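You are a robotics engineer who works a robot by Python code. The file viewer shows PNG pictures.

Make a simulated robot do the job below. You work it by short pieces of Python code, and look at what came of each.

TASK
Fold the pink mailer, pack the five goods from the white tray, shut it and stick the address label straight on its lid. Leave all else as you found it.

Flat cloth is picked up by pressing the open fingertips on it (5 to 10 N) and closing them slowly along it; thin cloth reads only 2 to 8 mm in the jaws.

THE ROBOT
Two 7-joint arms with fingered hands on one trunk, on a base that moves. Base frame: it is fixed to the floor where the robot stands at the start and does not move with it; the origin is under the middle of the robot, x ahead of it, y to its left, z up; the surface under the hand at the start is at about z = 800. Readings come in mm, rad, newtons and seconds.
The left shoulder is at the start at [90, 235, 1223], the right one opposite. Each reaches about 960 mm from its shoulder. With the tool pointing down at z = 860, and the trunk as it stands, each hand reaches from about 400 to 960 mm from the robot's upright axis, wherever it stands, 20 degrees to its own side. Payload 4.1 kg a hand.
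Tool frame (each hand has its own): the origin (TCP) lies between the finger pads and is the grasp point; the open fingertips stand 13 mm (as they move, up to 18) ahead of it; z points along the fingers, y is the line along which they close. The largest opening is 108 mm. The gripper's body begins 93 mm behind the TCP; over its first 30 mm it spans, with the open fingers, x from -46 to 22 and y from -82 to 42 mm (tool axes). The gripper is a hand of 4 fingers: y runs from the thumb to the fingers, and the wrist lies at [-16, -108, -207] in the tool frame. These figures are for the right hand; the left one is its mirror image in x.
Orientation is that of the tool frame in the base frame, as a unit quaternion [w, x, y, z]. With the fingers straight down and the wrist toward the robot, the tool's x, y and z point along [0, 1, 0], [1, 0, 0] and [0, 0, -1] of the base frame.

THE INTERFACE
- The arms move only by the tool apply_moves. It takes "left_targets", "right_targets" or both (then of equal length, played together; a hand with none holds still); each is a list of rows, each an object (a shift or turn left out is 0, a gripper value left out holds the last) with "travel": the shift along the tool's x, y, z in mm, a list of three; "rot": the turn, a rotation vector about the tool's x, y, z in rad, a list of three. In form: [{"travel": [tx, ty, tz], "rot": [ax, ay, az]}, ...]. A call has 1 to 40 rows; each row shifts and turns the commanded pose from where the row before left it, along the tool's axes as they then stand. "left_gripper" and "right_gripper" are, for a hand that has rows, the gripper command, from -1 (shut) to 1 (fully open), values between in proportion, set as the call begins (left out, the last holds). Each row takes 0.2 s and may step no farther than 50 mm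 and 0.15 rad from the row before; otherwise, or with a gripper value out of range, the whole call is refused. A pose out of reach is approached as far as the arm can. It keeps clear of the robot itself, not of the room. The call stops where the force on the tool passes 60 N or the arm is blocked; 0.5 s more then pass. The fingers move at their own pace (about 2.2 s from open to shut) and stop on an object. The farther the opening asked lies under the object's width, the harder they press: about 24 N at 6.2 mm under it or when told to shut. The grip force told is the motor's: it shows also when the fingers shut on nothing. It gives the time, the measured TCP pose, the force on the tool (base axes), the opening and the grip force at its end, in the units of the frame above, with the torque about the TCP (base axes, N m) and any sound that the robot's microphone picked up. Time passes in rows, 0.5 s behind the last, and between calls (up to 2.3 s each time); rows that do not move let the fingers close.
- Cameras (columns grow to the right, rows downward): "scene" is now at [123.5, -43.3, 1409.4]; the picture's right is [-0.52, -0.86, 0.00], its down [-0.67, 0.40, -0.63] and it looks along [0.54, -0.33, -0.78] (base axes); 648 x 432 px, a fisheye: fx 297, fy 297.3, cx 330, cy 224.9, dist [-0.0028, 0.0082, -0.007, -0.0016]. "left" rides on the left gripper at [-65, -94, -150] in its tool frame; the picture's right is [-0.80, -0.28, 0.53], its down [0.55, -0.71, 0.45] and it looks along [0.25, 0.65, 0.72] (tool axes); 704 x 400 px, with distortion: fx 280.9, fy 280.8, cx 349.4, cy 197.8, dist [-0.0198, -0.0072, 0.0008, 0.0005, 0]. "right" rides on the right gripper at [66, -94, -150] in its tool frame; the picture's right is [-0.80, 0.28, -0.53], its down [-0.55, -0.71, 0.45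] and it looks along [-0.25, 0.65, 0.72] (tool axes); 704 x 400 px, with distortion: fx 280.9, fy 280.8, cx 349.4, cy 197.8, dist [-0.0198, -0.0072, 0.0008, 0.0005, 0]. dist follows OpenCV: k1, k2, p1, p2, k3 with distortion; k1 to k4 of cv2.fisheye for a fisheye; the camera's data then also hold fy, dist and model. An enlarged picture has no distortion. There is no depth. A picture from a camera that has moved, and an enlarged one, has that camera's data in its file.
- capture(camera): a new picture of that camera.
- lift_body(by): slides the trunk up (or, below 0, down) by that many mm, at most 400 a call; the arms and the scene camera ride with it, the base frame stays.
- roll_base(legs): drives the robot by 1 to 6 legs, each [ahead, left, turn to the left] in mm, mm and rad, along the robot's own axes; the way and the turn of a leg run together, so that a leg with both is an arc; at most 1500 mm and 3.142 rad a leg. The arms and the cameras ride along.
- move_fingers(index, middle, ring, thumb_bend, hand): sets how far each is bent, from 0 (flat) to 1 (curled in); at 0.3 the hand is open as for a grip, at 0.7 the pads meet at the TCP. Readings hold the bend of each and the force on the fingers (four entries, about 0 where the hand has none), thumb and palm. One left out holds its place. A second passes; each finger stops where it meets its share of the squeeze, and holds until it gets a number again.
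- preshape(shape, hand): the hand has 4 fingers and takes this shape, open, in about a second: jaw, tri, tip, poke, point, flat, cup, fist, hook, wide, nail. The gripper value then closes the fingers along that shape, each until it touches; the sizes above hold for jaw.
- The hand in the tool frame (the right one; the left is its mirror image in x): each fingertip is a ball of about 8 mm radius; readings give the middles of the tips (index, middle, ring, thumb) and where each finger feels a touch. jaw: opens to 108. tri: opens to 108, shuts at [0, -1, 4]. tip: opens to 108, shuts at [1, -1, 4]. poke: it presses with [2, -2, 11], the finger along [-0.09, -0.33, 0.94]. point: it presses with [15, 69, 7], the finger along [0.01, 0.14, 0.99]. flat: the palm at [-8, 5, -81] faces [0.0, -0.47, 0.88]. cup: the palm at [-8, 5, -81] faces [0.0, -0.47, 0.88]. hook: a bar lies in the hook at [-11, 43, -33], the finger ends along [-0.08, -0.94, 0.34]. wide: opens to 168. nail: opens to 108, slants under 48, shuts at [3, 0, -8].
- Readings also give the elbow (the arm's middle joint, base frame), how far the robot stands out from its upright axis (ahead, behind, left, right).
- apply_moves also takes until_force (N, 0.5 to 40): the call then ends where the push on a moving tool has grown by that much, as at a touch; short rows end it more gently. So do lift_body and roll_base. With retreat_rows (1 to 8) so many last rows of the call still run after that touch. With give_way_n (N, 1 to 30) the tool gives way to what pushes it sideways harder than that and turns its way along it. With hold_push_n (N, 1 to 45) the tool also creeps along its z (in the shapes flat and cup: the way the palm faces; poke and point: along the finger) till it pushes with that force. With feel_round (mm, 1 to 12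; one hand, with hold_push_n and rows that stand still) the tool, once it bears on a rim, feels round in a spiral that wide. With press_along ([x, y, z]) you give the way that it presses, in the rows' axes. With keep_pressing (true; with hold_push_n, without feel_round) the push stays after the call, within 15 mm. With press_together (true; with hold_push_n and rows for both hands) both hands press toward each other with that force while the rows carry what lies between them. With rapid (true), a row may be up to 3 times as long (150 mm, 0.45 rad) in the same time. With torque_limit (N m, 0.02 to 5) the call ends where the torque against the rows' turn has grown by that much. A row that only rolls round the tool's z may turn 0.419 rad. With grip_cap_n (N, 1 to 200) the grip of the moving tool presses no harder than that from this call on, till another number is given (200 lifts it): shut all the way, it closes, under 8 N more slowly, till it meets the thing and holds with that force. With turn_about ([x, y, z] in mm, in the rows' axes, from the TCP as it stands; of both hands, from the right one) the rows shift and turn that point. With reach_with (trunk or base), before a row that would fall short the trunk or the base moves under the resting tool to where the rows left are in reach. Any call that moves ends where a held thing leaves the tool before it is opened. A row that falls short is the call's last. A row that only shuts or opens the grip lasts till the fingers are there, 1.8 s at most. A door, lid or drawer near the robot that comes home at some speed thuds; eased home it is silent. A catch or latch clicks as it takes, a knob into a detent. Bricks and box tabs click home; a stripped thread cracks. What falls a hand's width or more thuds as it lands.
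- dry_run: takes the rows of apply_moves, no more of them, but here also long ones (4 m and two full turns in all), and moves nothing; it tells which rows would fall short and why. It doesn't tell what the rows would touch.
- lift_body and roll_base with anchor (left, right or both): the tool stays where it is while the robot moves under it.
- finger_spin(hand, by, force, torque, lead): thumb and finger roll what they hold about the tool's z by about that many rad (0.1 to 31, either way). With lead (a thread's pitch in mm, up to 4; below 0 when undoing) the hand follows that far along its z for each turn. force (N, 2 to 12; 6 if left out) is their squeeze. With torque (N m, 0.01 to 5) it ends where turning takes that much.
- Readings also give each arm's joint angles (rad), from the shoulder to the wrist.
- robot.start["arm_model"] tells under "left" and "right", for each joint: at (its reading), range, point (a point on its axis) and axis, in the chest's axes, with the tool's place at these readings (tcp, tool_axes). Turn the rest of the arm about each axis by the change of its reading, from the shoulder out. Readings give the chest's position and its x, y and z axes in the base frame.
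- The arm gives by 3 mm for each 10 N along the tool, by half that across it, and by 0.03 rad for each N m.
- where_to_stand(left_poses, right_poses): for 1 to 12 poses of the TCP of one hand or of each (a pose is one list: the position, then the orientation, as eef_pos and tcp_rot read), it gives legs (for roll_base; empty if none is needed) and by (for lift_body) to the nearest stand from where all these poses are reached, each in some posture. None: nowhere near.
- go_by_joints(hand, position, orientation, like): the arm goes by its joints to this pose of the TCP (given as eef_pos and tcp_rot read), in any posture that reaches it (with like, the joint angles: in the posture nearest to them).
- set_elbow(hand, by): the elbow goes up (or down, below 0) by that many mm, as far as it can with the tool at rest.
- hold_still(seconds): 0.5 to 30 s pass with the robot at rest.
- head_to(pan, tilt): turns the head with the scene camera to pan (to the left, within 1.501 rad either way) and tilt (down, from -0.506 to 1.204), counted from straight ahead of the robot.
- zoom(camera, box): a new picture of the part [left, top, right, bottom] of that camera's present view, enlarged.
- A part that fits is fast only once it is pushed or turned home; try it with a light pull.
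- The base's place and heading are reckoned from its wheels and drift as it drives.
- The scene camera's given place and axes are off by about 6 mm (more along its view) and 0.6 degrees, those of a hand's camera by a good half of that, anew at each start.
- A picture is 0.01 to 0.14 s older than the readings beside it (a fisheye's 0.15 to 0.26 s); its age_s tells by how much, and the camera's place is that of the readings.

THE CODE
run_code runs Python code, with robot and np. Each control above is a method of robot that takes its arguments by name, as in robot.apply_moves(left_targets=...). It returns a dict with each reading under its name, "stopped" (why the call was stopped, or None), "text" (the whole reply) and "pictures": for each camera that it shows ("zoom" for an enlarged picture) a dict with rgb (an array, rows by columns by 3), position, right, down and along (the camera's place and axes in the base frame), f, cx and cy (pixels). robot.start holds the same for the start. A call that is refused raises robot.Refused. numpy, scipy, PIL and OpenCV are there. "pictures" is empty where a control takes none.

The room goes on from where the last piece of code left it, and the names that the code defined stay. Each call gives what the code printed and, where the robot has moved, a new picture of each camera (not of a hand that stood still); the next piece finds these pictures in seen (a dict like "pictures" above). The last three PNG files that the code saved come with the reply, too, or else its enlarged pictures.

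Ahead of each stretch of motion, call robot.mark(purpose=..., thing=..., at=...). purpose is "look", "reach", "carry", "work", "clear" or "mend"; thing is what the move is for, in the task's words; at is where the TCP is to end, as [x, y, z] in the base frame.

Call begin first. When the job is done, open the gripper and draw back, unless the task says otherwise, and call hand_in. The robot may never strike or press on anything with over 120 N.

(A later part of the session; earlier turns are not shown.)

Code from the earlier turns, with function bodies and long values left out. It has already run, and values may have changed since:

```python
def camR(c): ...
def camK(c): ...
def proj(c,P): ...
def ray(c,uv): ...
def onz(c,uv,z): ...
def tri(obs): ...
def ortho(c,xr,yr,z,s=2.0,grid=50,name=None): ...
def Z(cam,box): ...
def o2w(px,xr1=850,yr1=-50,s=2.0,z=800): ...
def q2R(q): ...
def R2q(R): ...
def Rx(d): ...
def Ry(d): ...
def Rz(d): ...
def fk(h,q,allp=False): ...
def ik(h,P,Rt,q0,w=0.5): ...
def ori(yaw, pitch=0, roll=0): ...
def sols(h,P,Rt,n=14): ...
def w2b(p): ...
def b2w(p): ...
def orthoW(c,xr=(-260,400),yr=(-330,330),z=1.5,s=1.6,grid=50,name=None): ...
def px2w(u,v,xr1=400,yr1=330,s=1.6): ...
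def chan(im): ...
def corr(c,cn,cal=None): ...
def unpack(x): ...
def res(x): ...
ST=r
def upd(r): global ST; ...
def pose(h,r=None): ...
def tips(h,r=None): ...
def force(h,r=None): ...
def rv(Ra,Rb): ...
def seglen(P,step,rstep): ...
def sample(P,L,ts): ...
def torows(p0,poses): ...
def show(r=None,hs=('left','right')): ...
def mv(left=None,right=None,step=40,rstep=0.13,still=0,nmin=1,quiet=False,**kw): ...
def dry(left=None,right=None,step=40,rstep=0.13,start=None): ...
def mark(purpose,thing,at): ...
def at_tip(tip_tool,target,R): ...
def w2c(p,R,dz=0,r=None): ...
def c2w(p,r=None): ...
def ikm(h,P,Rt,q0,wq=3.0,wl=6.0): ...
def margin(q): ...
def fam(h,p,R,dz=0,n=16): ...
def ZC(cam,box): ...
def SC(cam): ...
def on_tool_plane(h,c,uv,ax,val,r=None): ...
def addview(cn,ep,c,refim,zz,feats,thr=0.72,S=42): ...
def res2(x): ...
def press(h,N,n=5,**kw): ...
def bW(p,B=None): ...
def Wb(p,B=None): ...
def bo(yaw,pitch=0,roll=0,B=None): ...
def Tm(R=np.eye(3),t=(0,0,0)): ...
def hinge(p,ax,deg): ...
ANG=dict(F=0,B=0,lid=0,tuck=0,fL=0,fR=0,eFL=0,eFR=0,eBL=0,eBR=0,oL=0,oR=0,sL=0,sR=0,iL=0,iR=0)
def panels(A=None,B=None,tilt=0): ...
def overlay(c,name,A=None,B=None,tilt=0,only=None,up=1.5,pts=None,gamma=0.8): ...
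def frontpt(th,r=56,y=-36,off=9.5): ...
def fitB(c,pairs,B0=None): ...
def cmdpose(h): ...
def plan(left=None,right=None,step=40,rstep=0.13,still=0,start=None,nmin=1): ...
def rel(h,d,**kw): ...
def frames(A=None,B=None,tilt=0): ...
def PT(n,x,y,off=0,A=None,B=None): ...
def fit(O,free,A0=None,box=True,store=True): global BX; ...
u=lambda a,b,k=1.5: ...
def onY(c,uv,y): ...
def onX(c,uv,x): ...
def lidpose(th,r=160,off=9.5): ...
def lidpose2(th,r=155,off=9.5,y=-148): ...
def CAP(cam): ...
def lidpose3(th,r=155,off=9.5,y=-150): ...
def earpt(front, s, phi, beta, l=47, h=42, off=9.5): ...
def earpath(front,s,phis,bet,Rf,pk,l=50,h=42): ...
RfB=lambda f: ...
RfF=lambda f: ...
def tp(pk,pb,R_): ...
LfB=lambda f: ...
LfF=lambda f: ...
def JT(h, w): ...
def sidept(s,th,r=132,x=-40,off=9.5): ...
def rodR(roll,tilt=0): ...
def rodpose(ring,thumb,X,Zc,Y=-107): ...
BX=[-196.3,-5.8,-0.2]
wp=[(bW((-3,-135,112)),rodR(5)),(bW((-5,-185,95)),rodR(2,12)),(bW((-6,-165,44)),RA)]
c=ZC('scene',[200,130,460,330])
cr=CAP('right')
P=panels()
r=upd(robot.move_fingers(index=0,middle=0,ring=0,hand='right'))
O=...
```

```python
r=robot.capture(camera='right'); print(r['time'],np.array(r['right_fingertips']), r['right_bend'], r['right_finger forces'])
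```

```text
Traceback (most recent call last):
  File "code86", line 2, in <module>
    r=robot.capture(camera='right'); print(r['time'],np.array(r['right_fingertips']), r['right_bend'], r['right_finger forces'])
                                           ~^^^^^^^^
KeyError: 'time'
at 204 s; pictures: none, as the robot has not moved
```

```python
RA=rodR(2,25)
r=mv(right=[(bW((0,-122,33)),RA)],step=25,still=1)
print(np.array(r['right_fingertips']), r['right_bend'])
T=np.array([Wb(t) for t in tips('right')]); print(T.round(1))
def need(T):
    cf,cb=1/np.tan(np.radians(ANG['F'])),1/np.tan(np.radians(ANG['B']))
    return np.r_[T[:3,0]-(84.2+cb*(T[:3,2]-1)), (-84-cf*(T[3,2]-1))-T[3,0]].round(1)
print('clear',need(T))
c=ZC('scene',[290,190,450,300]); overlay(c,'s.png',only=['base','F','B','e'],pts=list(tips('right')))
```

```text
t 204.8 stopped: None
  right p [-196.66 -127.55   34.  ] z [ 0.    0.91 -0.42] y [1.   0.01 0.03] F [-0.18  0.99  0.5 ] w 181.1 gf 0.1 ff [0.0, 0.1, 0.0, 0.0, 0.0, 0.0]
     tips [[-92.5, -145.0, 60.1], [-86.3, -146.7, 32.9], [-90.5, -164.8, 16.0], [-286.1, -147.5, 29.5]] q [0.756, 1.127, -1.332, 1.997, 2.368, 0.223, 0.045] elb [-473. -549.  305.]
  * right joints allow a turn about the tool's z of [3.142, -0.175]
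[[ 13.4 104.6 -26.7]
 [-12.2 110.1 -16.7]
 [-35.  105.3 -26. ]
 [-10.  -89.7 -16.3]] [0.0, 0.03, 0.0, 0.0]
[[ 103.7 -138.2   60.1]
 [ 109.9 -139.9   32.9]
 [ 105.8 -158.1   16. ]
 [ -89.9 -141.8   29.5]]
clear [-4.2 12.9 15.6 -3.6]
at 205 s; pictures: scene, right, s.png
```

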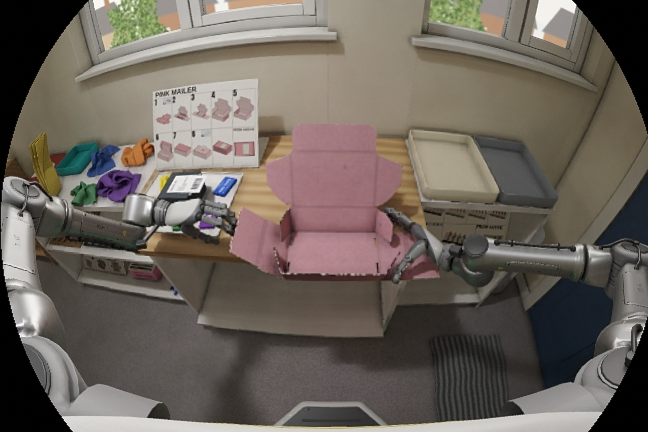

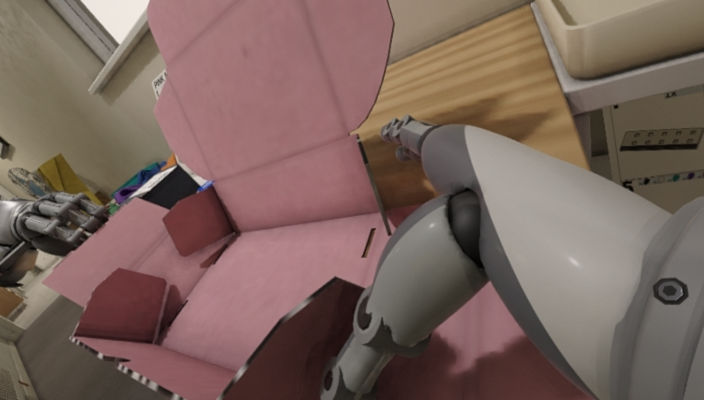

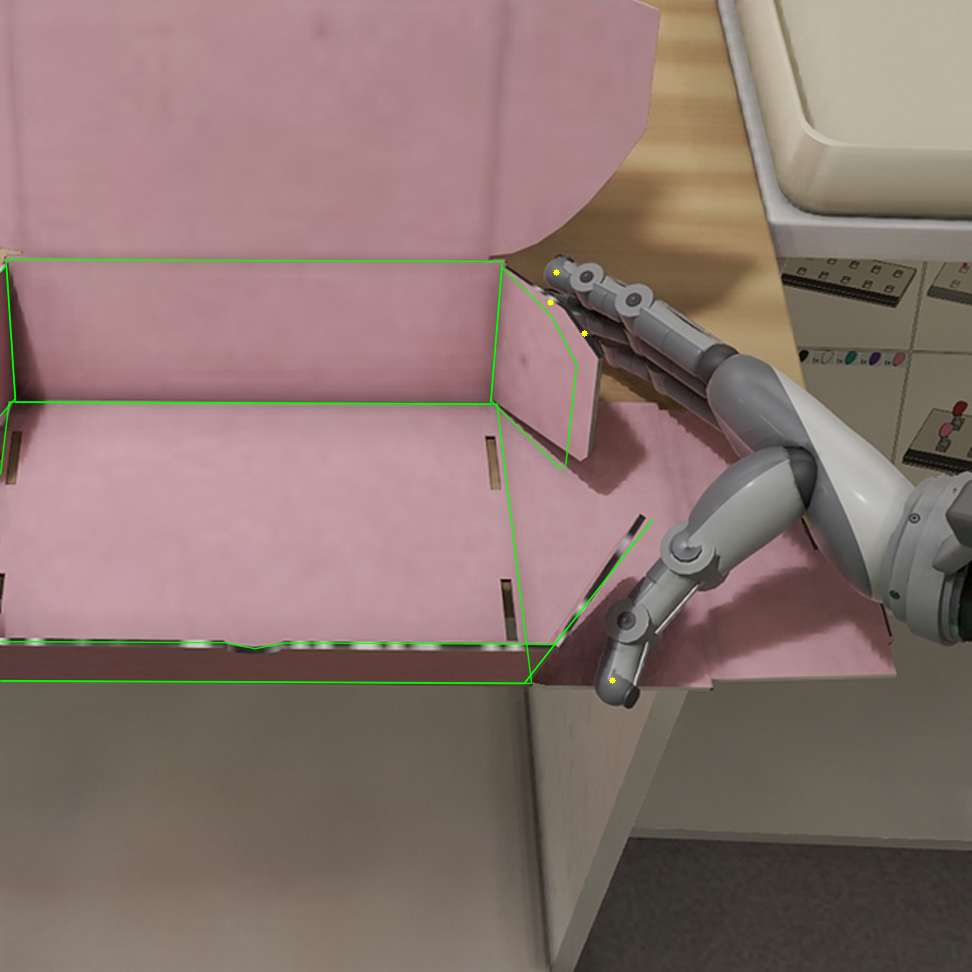

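```python
import inspect
M=frames(ANG,BX)
def pp(n):
    P=panels()[n]; Mi=np.linalg.inv(M[n]); return [tuple(np.round((Mi@np.r_[p,1])[:2],1)) for p in P]
for n in ('eBR','eFR','iL','sL','oL','lid','fR','tuck'): print(n,pp(n))
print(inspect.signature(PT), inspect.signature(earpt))
```

```text
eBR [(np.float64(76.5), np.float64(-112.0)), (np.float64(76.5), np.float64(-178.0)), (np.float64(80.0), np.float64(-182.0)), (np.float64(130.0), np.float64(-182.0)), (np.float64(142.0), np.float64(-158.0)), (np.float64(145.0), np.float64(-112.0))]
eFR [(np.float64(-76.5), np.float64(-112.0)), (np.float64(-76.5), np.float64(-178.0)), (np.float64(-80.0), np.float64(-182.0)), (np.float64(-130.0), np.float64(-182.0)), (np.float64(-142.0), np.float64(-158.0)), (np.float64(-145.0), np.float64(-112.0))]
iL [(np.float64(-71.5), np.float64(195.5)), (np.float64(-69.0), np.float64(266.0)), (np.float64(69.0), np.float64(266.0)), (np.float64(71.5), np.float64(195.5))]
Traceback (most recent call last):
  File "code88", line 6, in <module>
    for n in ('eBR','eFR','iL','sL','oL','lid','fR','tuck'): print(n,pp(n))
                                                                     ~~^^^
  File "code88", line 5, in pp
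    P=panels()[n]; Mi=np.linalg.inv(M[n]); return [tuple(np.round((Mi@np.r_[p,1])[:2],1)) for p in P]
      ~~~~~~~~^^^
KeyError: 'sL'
at 205 s; pictures: none, as the robot has not moved
```

```python
fit([(c,'eBR',(130,-182),u(600,356)),(c,'eBR',(80,-182),u(589,458)),(c,'eFR',(-130,-182),u(642,517))],['eBR','eFR'],box=False)
def P3(n,xy,A=None):
    Mx=frames(dict(ANG,**(A or {})),BX); return Wb((Mx[n]@np.array([xy[0],xy[1],0.75,1]))[:3])
for Bk,e in ((68.1,ANG['eBR']),(78,65),(88,75),(88,90)):
    print(Bk,e,[P3('eBR',(145-3*l/46,-112-l),{'B':Bk,'eBR':e}).round(1).tolist() for l in (0,33,46)])
print([P3('eFR',xy).round(1).tolist() for xy in ((-145,-112),(-142,-158),(-130,-182),(-80,-182))])
wp=[(bW((-5,-140,50)),rodR(6,18)),(bW((-8,-142,98)),rodR(17,0))]
r=dry(right=wp+[(bW((-30,-100,85)),Rz(-5)@rodR(17,0))])
```

```text
{'eBR': 59.4, 'eFR': 52.6} box [-195.5   -6.2   -0.3] res [1.1 0.8 1.4]
68.1 59.4292865728765 [[100.9, -112.2, 66.4], [73.7, -129.0, 75.0], [63.0, -135.6, 78.4]]
78 65 [[89.3, -112.2, 69.9], [59.6, -126.2, 74.1], [47.9, -131.7, 75.7]]
88 75 [[77.0, -112.2, 71.5], [45.1, -120.8, 70.4], [32.5, -124.1, 70.0]]
88 90 [[77.0, -112.3, 71.5], [43.9, -112.3, 70.5], [30.9, -112.3, 70.1]]
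[[-96.9, -112.2, 67.8], [-61.3, -140.2, 76.5], [-39.4, -154.8, 71.2], [-23.6, -154.8, 23.7]]
6 rows: every row is in reach
right fingertips at the last pose, as now bent (base frame): [[300.0, -517.0, 928.0], [316.0, -512.0, 906.0], [315.0, -522.0, 883.0], [138.0, -441.0, 849.0]]
at 205 s; pictures: scene
```

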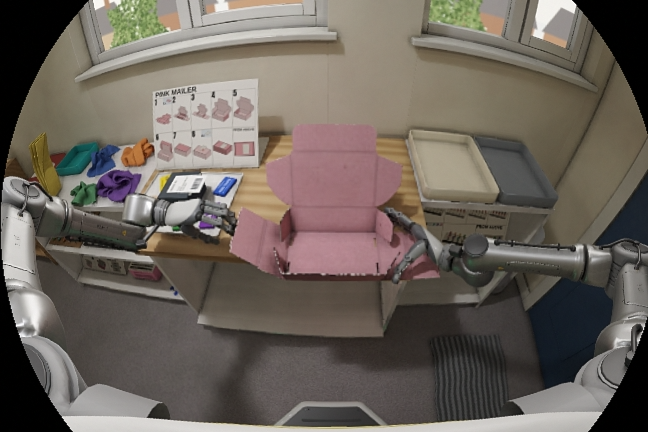

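```python
mark('reach','rear right ear and front wall of the mailer',bW((-8,-142,98)))
r=mv(right=wp,step=20,right_gripper=152/84-1,still=3)
FT=np.array(r['right_fingertips']); print(FT, r['right_bend'])
T=np.array([Wb(t) for t in tips('right')]); print(T.round(1))
c=ZC('scene',[290,190,450,300]); overlay(c,'s.png',only=['base','F','B','e'],pts=list(tips('right')))
```

```text
t 206.5 stopped: None
  right p [-206.28 -148.41   98.1 ] z [0.01 1.   0.  ] y [ 0.96 -0.01  0.29] F [ 0.27 -0.23 -0.9 ] w 152.5 gf 0.0 ff [0.0, 0.0, 0.1, 0.0, 0.0, 0.0]
     tips [[-129.7, -161.2, 130.9], [-123.3, -159.7, 113.0], [-117.7, -163.8, 95.6], [-283.7, -160.1, 63.7]] q [0.042, 0.572, -0.175, 1.834, 2.229, -0.628, -0.208] elb [-637. -447.   92.]
  * left_mean force [0.17, -0.54, -0.04]
  * right_mean force [-0.31, 0.14, 0.7]
  * right joints allow a turn about the tool's z of [3.491, -2.793]
[[  8.8  82.9 -12.3]
 [-10.1  83.8 -10.7]
 [-28.4  84.1 -14.8]
 [-10.2 -84.  -12.2]] [0.18, 0.19, 0.16, 0.0]
[[  66.6 -154.7  130.9]
 [  73.  -153.1  113. ]
 [  78.6 -157.2   95.6]
 [ -87.4 -154.3   63.7]]
at 207 s; pictures: scene, right, s.png
```

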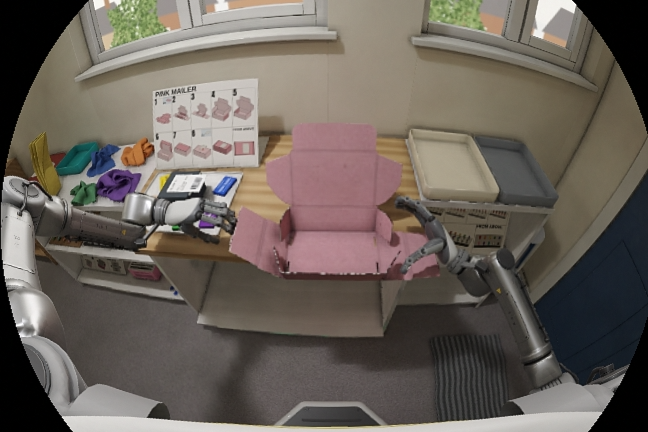

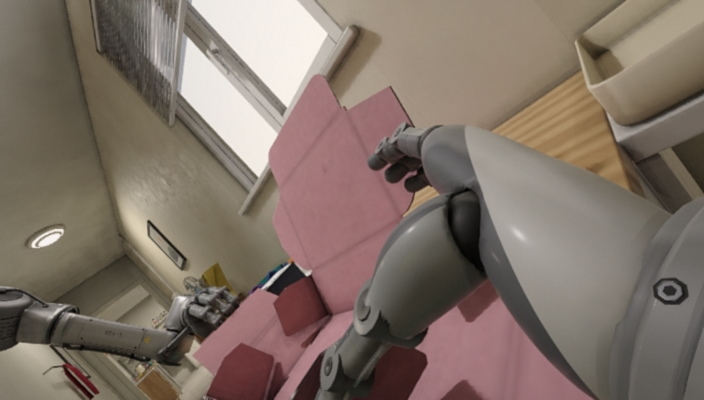

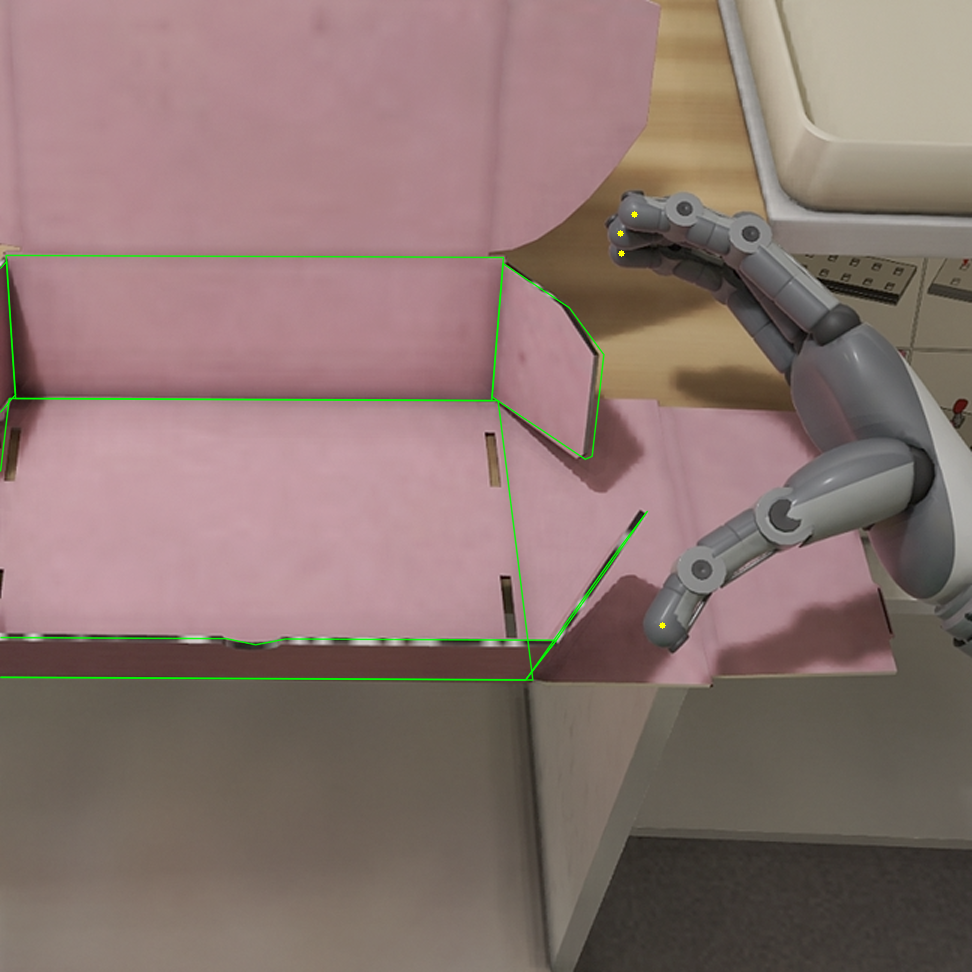

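```python
RG=FT[2]
def rp(X,Y,Z,yaw,roll=17): return tp(RG,(X,Y,Z),Rz(yaw)@rodR(roll))
mark('reach','rear right ear of the mailer',rp(71,-117,83,5)[0])
r=mv(right=[rp(71,-119,91,5)],step=22,quiet=True)
r=mv(right=[rp(71,-117,77,5)],step=3,until_force=2.5)
print(np.array([Wb(t) for t in tips('right')]).round(1), r['text'][-600:])
c=ZC('scene',[290,190,450,300]); overlay(c,'s.png',only=['base','F','B','e'],pts=list(tips('right')))
```

```text
t 209.1 stopped: stopped in row 6 (right hand): the force on the tool changed by as much as was asked; the commanded pose now lies on the row's line, as far along as the tool got
  right p [-213.65 -116.92   83.6 ] z [-0.09  1.   -0.  ] y [0.95 0.08 0.3 ] F [ 0.56 -0.15  1.5 ] w 152.5 gf 0.2 ff [0.0, 0.0, 2.4, 0.0, 0.0, 0.1]
     tips [[-136.4, -122.5, 116.7], [-130.0, -120.4, 98.9], [-123.2, -124.4, 83.8], [-289.4, -135.8, 48.8]] q [0.082, 0.538, -0.222, 1.773, 2.238, -0.705, -0.248] elb [-622. -432.   88.]
  * right_touch [None, None, [-32.9, 81.0, -26.2], None]
  * right joints allow a turn about the tool's z of [3.665, -2.618]
  * stopped in row 6 (right hand) the force on the tool changed by as much as was asked; the commanded pose now lies on the row's line, as far along as the tool got
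[[  59.7 -116.   116.7]
 [  66.  -113.9   98.9]
 [  72.9 -117.9   83.8]
 [ -93.3 -130.1   48.8]] 538, -0.222, 1.773, 2.238, -0.705, -0.248]
right_elbow: [-248.9, -661.8, 887.7]
right joints allow a turn about the tool's z of: [3.665, -2.618]
trunk travel left (down, up): [-719.0, 221.0]
robot x, y, heading: [-256.3, -212.3, -0.278]
stands out: [645.0, 289.0, 612.0, 506.0]
chest position: [-254.2, -213.7, 1211.6]
chest axes: [[0.9612, -0.2757, -0.0032], [0.2757, 0.9612, -0.0005], [0.0033, -0.0004, 1.0]]
head pan, tilt: [0.0, 0.85]
stopped in row 6 (right hand): the force on the tool changed by as much as was asked; the commanded pose now lies on the row's line, as far along as the tool got
at 209 s; pictures: scene, right, s.png
```

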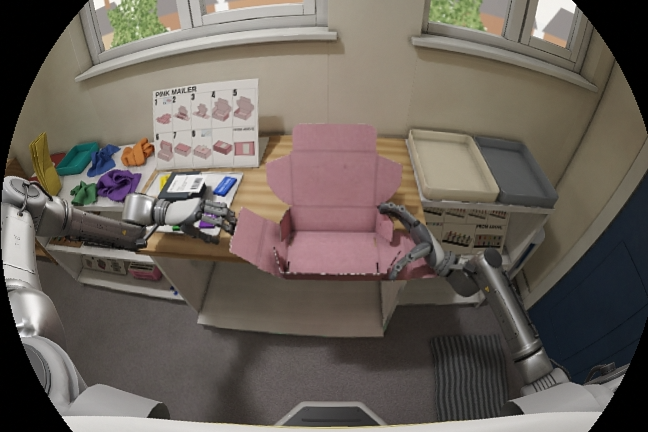

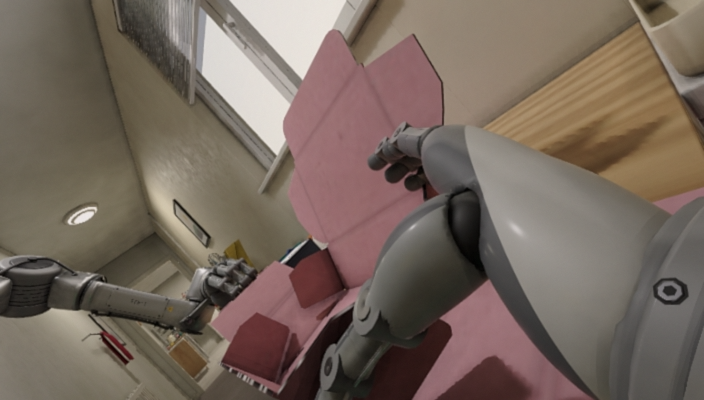

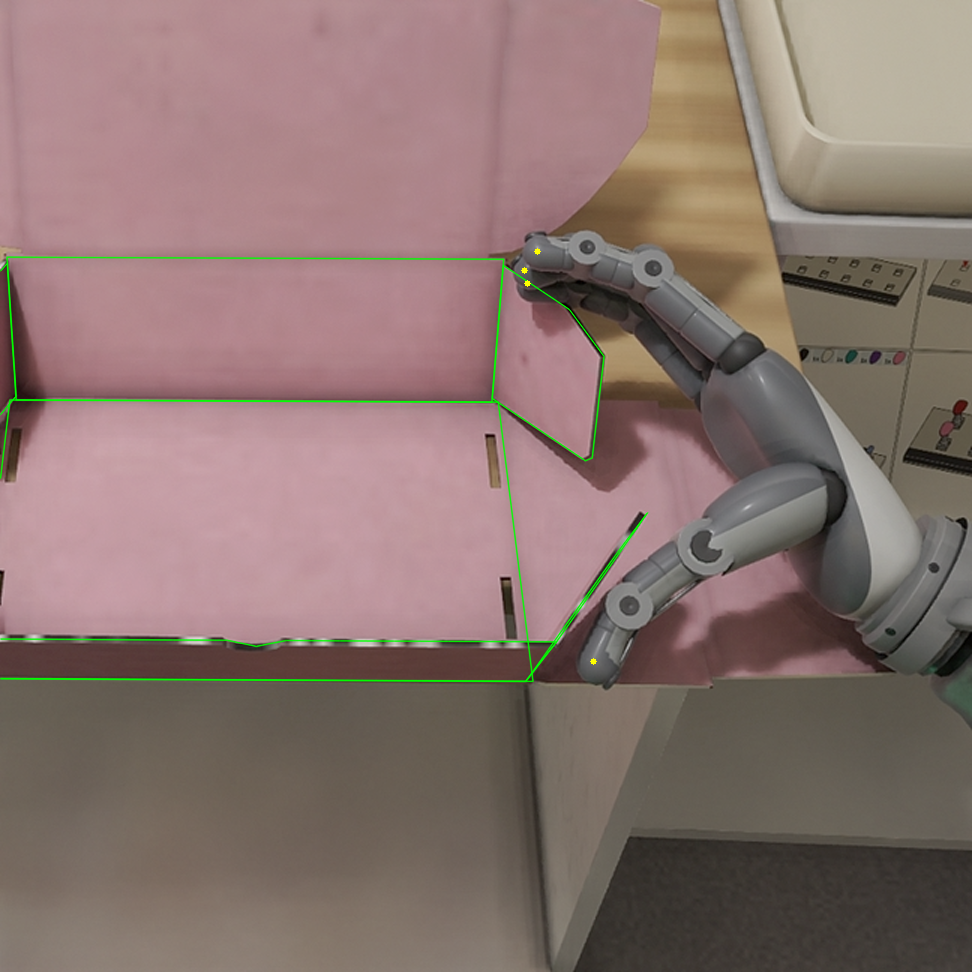

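```python
def down(h): return [float(v) for v in cmdpose(h)[1].T@np.array([0,0,-1.])]
p0,R0_=cmdpose('right'); z0=Wb(p0+R0_@RG)[2]; print(z0)
mark('work','back wall of the mailer',rp(46,-107,z0-6,0.5)[0])
r=mv(right=[rp(70.5,-117,z0-2,5),rp(54,-112,z0-5,4.5),rp(46,-107,z0-7,0.5)],step=4,rstep=0.03,still=2,hold_push_n=6,press_along=down('right'),keep_pressing=True)
print(np.array([Wb(t) for t in tips('right')]).round(1),np.array(r['right_fingertips']))
c=ZC('scene',[200,130,460,330]); overlay(c,'s.png',A=dict(ANG,B=88),only=['base','F','B','e','lid'],pts=list(tips('right')))
```

```text
81.57172276966342
t 211.5 stopped: None
  right p [-238.35  -98.62   79.3 ] z [-0.    1.   -0.01] y [0.95 0.   0.3 ] F [-0.48 -0.87  5.2 ] w 152.5 gf 0.2 ff [0.0, 0.0, 5.5, 0.0, 0.1, 0.0]
     tips [[-162.0, -110.5, 112.8], [-155.4, -109.0, 95.1], [-150.3, -113.0, 78.6], [-315.3, -111.2, 44.3]] q [-0.012, 0.517, -0.257, 1.895, 2.173, -0.567, -0.258] elb [-658. -425.   72.]
  * left_mean force [-0.18, 0.12, 0.15]
  * right_mean force [-0.79, -0.77, 5.09]
  * right_still pressing with 6
  * right_touch [None, None, [-32.2, 81.5, -25.3], None]
  * right joints allow a turn about the tool's z of [3.491, -2.967]
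[[  34.1 -104.2  112.8]
 [  40.6 -102.6   95.1]
 [  45.8 -106.6   78.6]
 [-119.3 -105.6   44.3]] [[  8.8  82.9 -12.3]
 [-10.1  83.8 -10.7]
 [-27.4  83.7 -14.6]
 [-10.2 -84.  -12.2]]
at 212 s; pictures: scene, right, s.png
```

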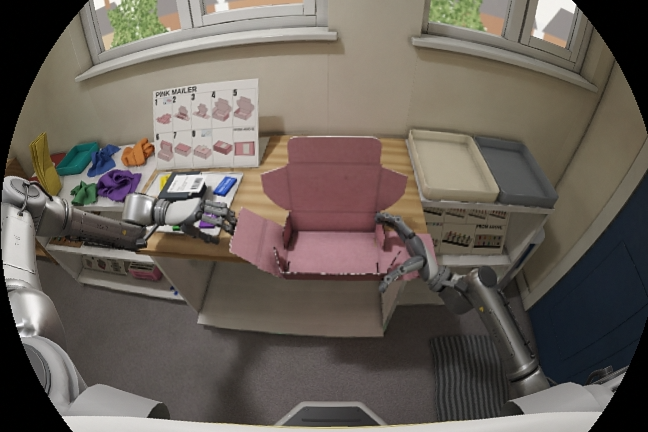

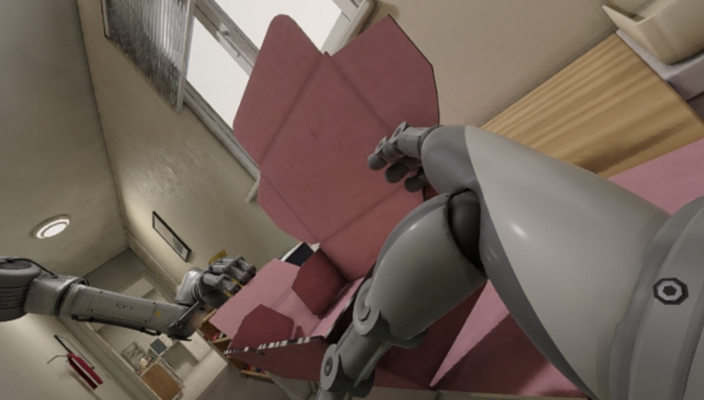

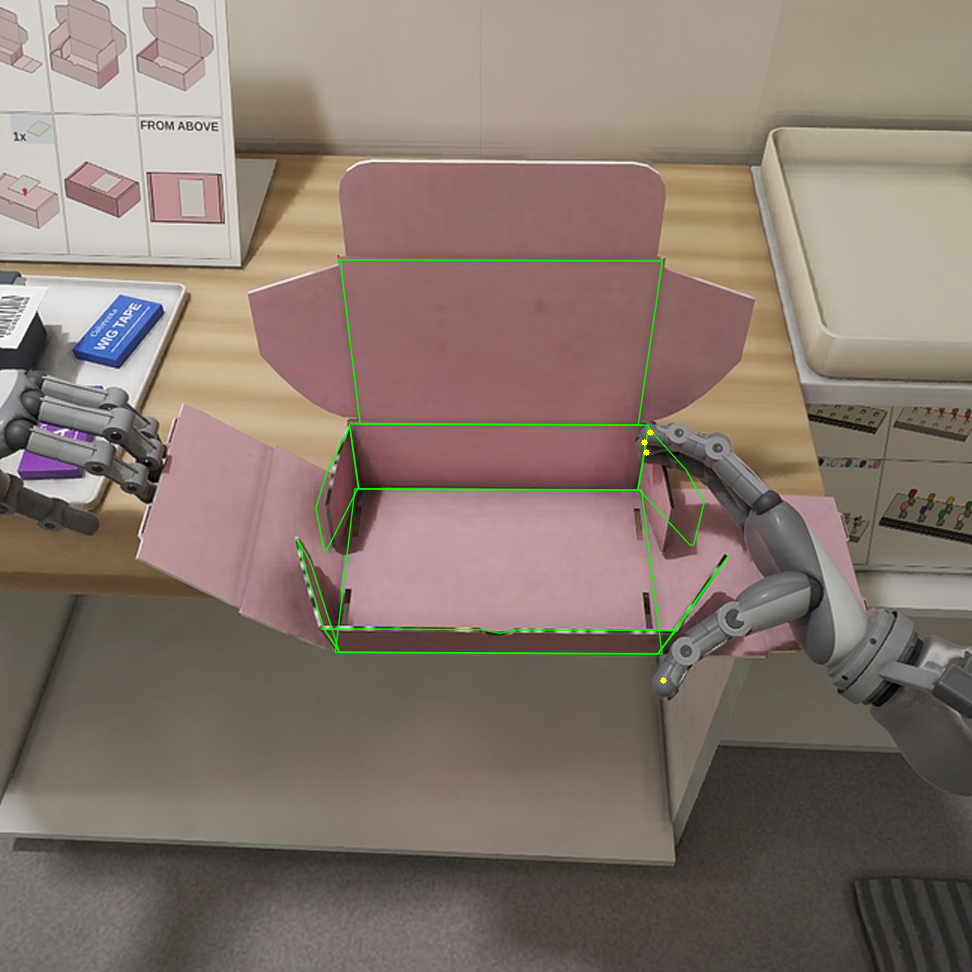

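```python
mark('work','front wall of the mailer',pose('right')[0])
r=upd(robot.move_fingers(thumb_bend=0.37,hand='right')); show(r,['right'])
print(np.array([Wb(t) for t in tips('right')]).round(1),np.array(r['right_fingertips']),r['right_bend'])
c=ZC('scene',[240,180,420,300]); overlay(c,'s.png',A=dict(ANG,B=88,F=87,eBR=78),only=['base','F','B','e','lid'],pts=list(tips('right')))
```

```text
t 212.6 stopped: None
  right p [-238.64  -98.7    79.  ] z [-0.    1.   -0.01] y [0.95 0.   0.3 ] F [-1.83 -0.52  5.2 ] w 134.6 gf 2.8 ff [0.0, 0.0, 5.0, 0.0, 0.4, 0.1]
     tips [[-162.2, -110.6, 112.4], [-155.7, -109.1, 94.6], [-150.5, -113.1, 78.1], [-298.5, -99.2, 51.6]] q [-0.012, 0.515, -0.257, 1.895, 2.173, -0.569, -0.26] elb [-658. -425.   72.]
  * left_mean force [0.15, 0.23, -0.03]
  * right_mean force [-1.35, -0.64, 4.99]
  * right_touch [None, None, [-33.3, 82.5, -24.9], [-4.8, -48.2, -15.6]]
[[  33.8 -104.2  112.4]
 [  40.4 -102.7   94.6]
 [  45.5 -106.7   78.1]
 [-102.5  -93.6   51.6]] [[  8.8  82.9 -12.3]
 [-10.1  83.8 -10.7]
 [-27.4  83.7 -14.6]
 [ -8.2 -65.3  -0.2]] [0.18, 0.19, 0.16, 0.07]
at 213 s; pictures: scene, right, s.png
```

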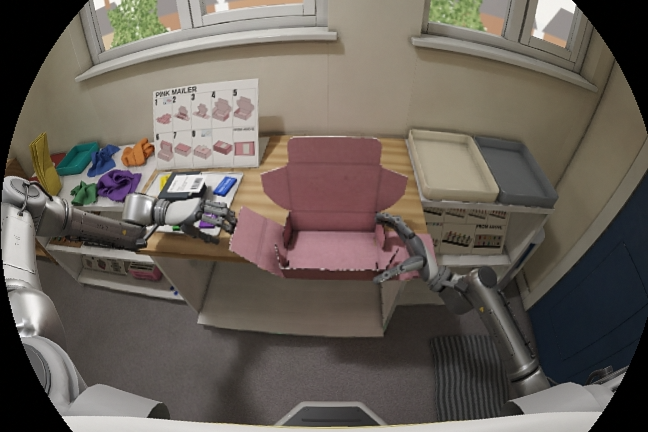

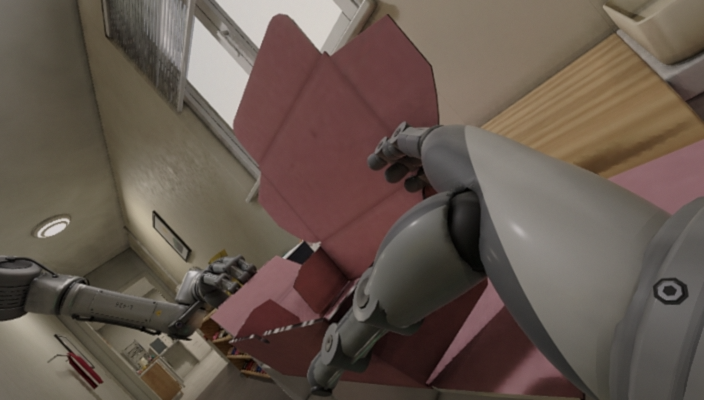

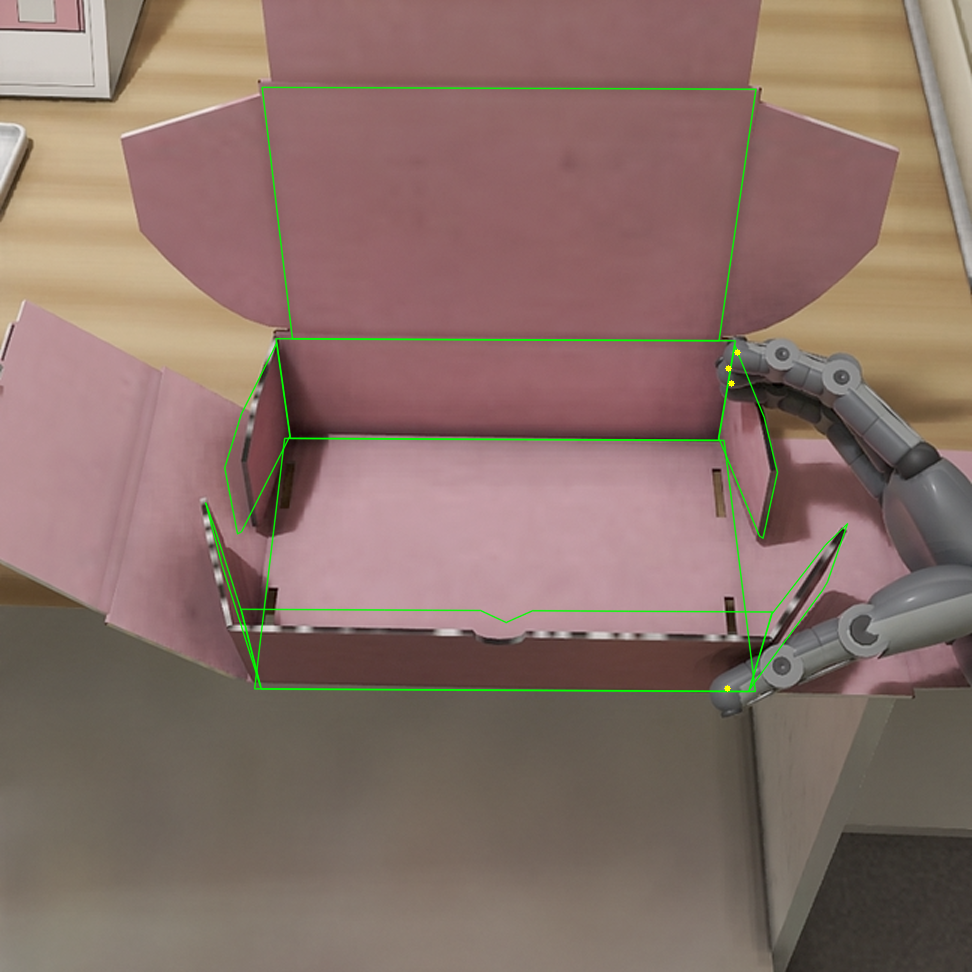

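```python
r=upd(robot.hold_still(seconds=0.5)); show(r,['right'])
print(np.array([Wb(t) for t in tips('right')]).round(1),np.array(r['right_fingertips']),r['right_bend'])
c=ZC('scene',[240,180,420,300]); overlay(c,'s.png',A=dict(ANG,B=88,F=87,eBR=78),only=['base','F','B','e','lid'],pts=list(tips('right')))
cl=CAP('left'); overlay(cl,'l.png',A=dict(ANG,B=88,F=87,eBR=78,oL=50),only=['oL','iL','F'])
```

```text
t 213.1 stopped: None
  right p [-238.47  -98.55   79.2 ] z [-0.    1.   -0.01] y [0.95 0.   0.3 ] F [-0.75 -0.63  5.1 ] w 135.0 gf 2.7 ff [0.0, 0.0, 5.1, 0.0, 0.1, 0.0]
     tips [[-162.1, -110.5, 112.7], [-155.5, -109.0, 95.0], [-150.4, -113.0, 78.5], [-298.2, -99.0, 51.7]] q [-0.012, 0.517, -0.258, 1.897, 2.173, -0.565, -0.258] elb [-658. -425.   72.]
  * left_mean force [-0.23, 0.2, -0.44]
  * right_mean force [-1.39, -0.31, 5.09]
  * right_touch [None, None, [-33.7, 80.9, -24.2], None]
[[  33.9 -104.1  112.7]
 [  40.5 -102.6   95. ]
 [  45.7 -106.5   78.5]
 [-102.3  -93.4   51.7]] [[  8.8  82.9 -12.3]
 [-10.1  83.8 -10.7]
 [-27.4  83.7 -14.6]
 [ -8.2 -65.3  -0.2]] [0.18, 0.19, 0.17, 0.23]
at 213 s; pictures: scene, s.png, l.png
```

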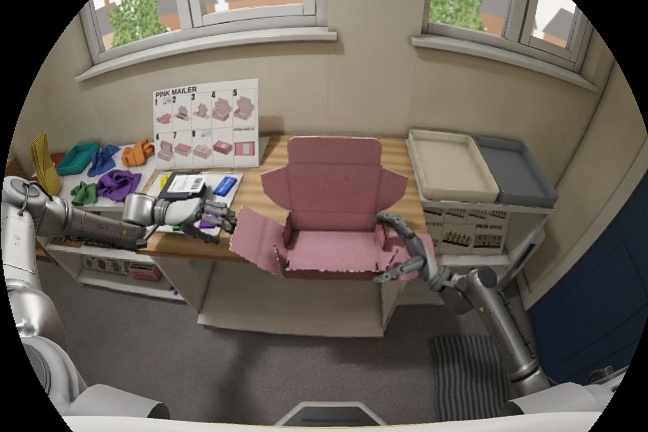

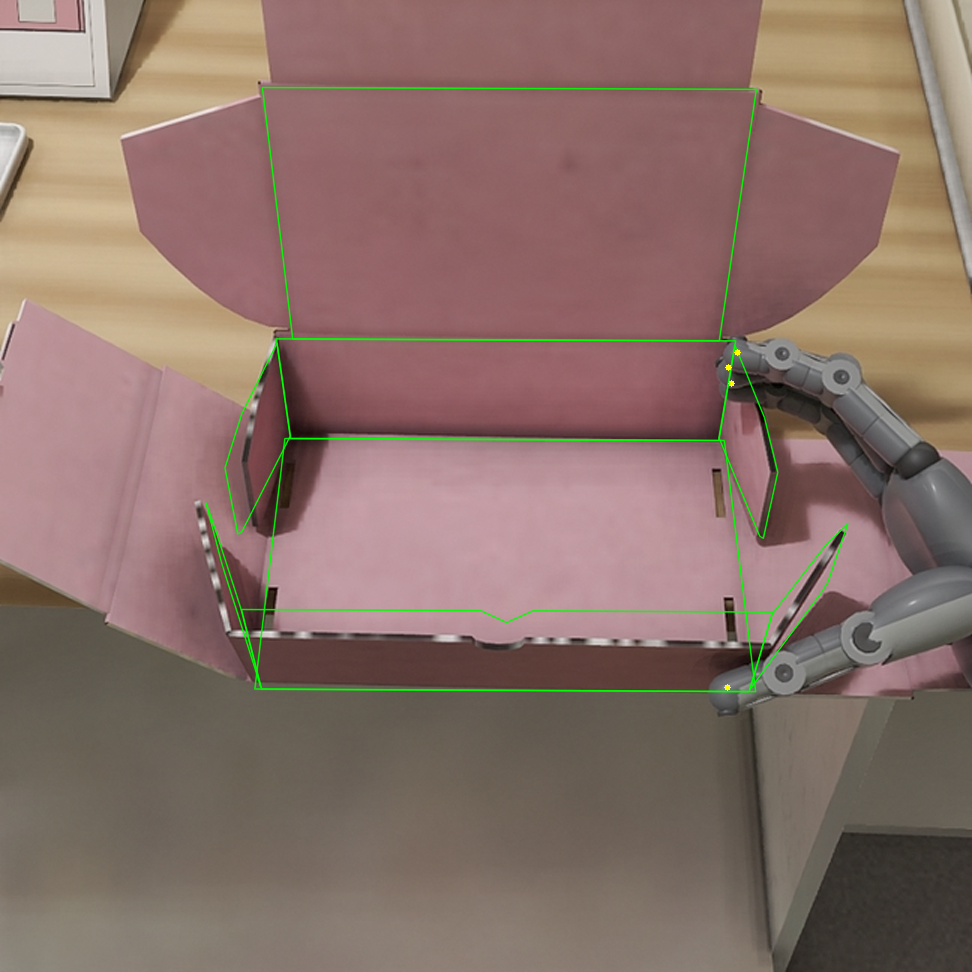

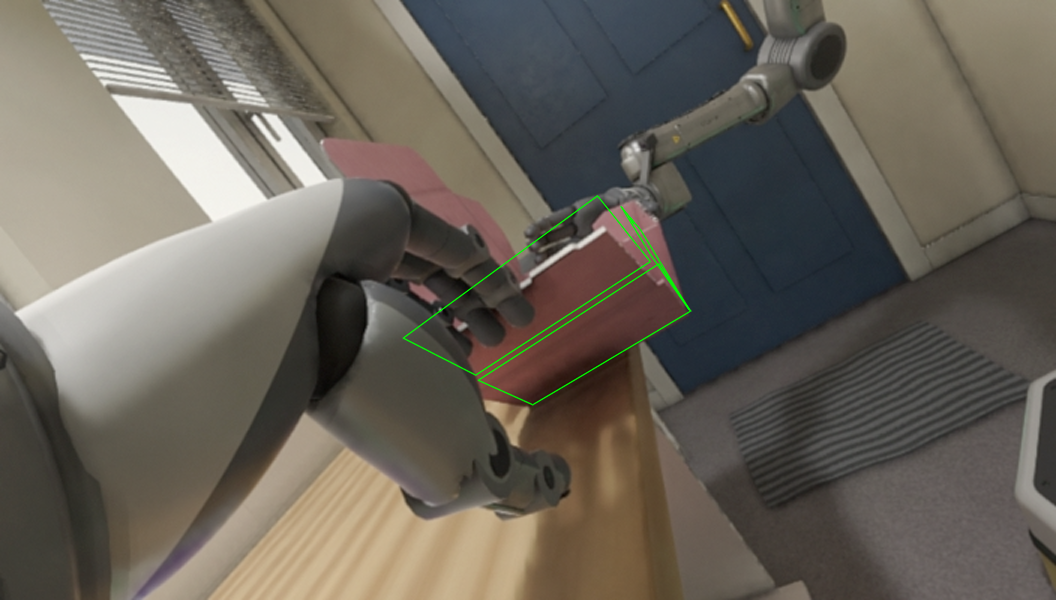

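```python
r=upd(robot.move_fingers(thumb_bend=0.37,hand='right')); show(r,['right'])
print(np.array([Wb(t) for t in tips('right')]).round(1),np.array(r['right_fingertips']),r['right_bend'])
c=ZC('scene',[240,180,420,300]); overlay(c,'s.png',A=dict(ANG,B=88,F=87,eBR=78),only=['base','F','B','e','lid'],pts=list(tips('right')))
```

```text
t 214.0 stopped: None
  right p [-238.5   -98.45   79.2 ] z [-0.    1.   -0.01] y [0.95 0.   0.3 ] F [-1.04 -0.72  4.7 ] w 134.1 gf 2.6 ff [0.1, 0.0, 5.0, 0.1, 0.1, 0.1]
     tips [[-162.1, -110.4, 112.7], [-155.5, -108.9, 95.0], [-150.4, -112.9, 78.5], [-296.2, -99.4, 52.3]] q [-0.012, 0.515, -0.258, 1.897, 2.173, -0.565, -0.258] elb [-658. -425.   72.]
  * left_mean force [0.4, 0.35, 0.17]
  * right_mean force [-1.59, -0.35, 4.8]
  * right_touch [None, None, [-33.2, 82.3, -25.0], None]
[[  33.9 -104.   112.7]
 [  40.5 -102.5   95. ]
 [  45.6 -106.4   78.5]
 [-100.2  -93.8   52.3]] [[  8.8  82.9 -12.3]
 [-10.1  83.8 -10.7]
 [-27.4  83.7 -14.6]
 [ -8.2 -63.1  -0.7]] [0.18, 0.19, 0.17, 0.01]
at 214 s; pictures: scene, s.png
```

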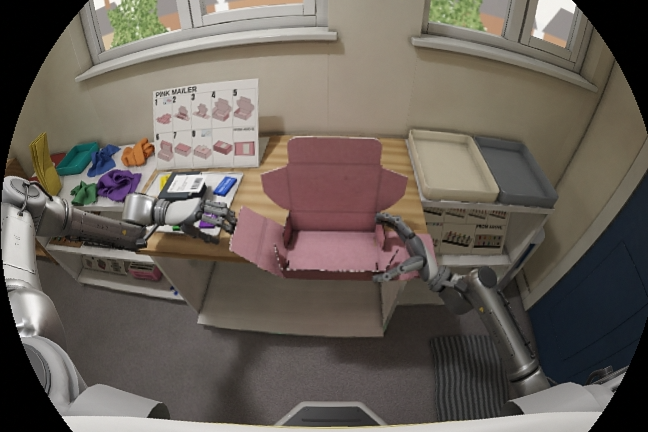

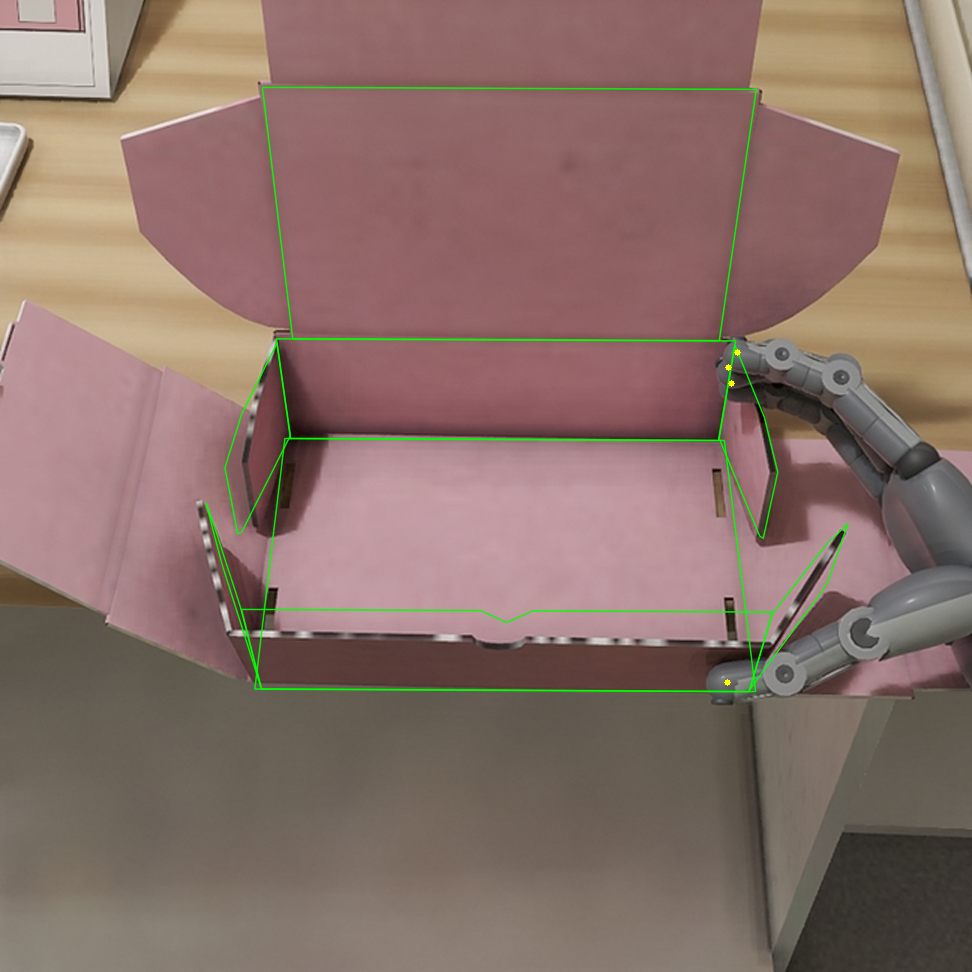

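```python
print(r['text'][-900:])
c=ZC('scene',[240,180,420,300]); overlay(c,'s.png',A=dict(ANG,B=88,F=87,eBR=78),only=['base','F','B','e','lid'],pts=list(tips('right')))
```

```text
ef_pos: [211.6, -446.9, 879.2]
right_tcp_rot: [-0.334, 0.494, 0.509, 0.621]
right_contact_force: [-1.2, -0.4, 4.7]
right_mean force: [-1.59, -0.35, 4.8]
right_torque: [-0.28, -0.34, -0.08]
right_gripper_width: 134.1
right_gripper_force: 2.6
right_shape: fingers
right_bend: [0.18, 0.19, 0.17, 0.01]
right_finger forces: [0.1, 0.0, 5.0, 0.1, 0.1, 0.1]
right_fingertips: [[8.8, 82.9, -12.3], [-10.1, 83.8, -10.7], [-27.4, 83.7, -14.6], [-8.2, -63.1, -0.7]]
right_touch: [-, -, [-33.2, 82.3, -25.0], -]
right_joint angles: [-0.012, 0.515, -0.258, 1.897, 2.173, -0.565, -0.258]
right_elbow: [-282.0, -645.1, 872.1]
trunk travel left (down, up): [-719.0, 221.0]
robot x, y, heading: [-256.3, -212.3, -0.278]
stands out: [621.0, 289.0, 612.0, 499.0]
chest position: [-253.1, -213.3, 1212.1]
chest axes: [[0.9612, -0.2757, -0.0025], [0.2757, 0.9613, -0.0007], [0.0026, 0.0, 1.0]]
head pan, tilt: [0.0, 0.85]
at 214 s; pictures: s.png
```

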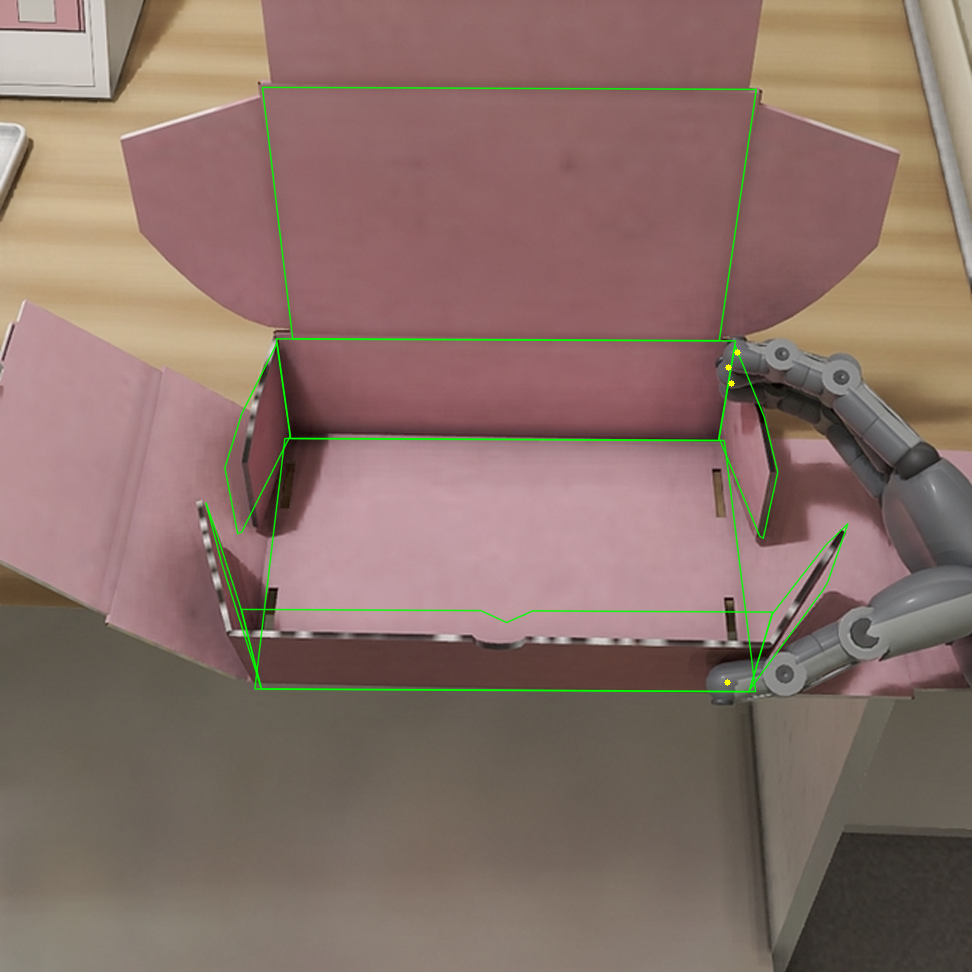

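```python
r=upd(robot.move_fingers(thumb_bend=0.44,hand='right')); show(r,['right'])
print(np.array([Wb(t) for t in tips('right')]).round(1),np.array(r['right_fingertips']),r['right_bend'])
c=ZC('scene',[240,180,420,300]); overlay(c,'s.png',A=dict(ANG,B=88,F=87,eBR=78),only=['base','F','B','e','lid'],pts=list(tips('right')))
```

```text
t 215.3 stopped: None
  right p [-238.65  -98.29   79.1 ] z [-0.    1.   -0.01] y [0.95 0.   0.3 ] F [-1.24 -0.04  5.9 ] w 125.8 gf 3.0 ff [0.0, 0.0, 5.2, 0.0, 0.7, 0.0]
     tips [[-162.3, -110.2, 112.6], [-155.7, -108.7, 94.9], [-150.6, -112.7, 78.4], [-289.8, -98.3, 56.6]] q [-0.012, 0.515, -0.258, 1.897, 2.173, -0.565, -0.258] elb [-658. -425.   72.]
  * left_mean force [-0.28, 0.01, -0.07]
  * right_mean force [-1.57, 0.15, 4.89]
  * right_touch [None, None, [-34.7, 81.9, -24.9], [-7.2, -48.9, 0.8]]
[[  33.8 -103.9  112.6]
 [  40.3 -102.3   94.9]
 [  45.5 -106.3   78.4]
 [ -93.9  -92.6   56.6]] [[  8.8  82.9 -12.3]
 [-10.1  83.8 -10.7]
 [-27.4  83.7 -14.6]
 [ -6.  -55.6   0.2]] [0.18, 0.19, 0.16, 0.14]
at 215 s; pictures: scene, right, s.png
```

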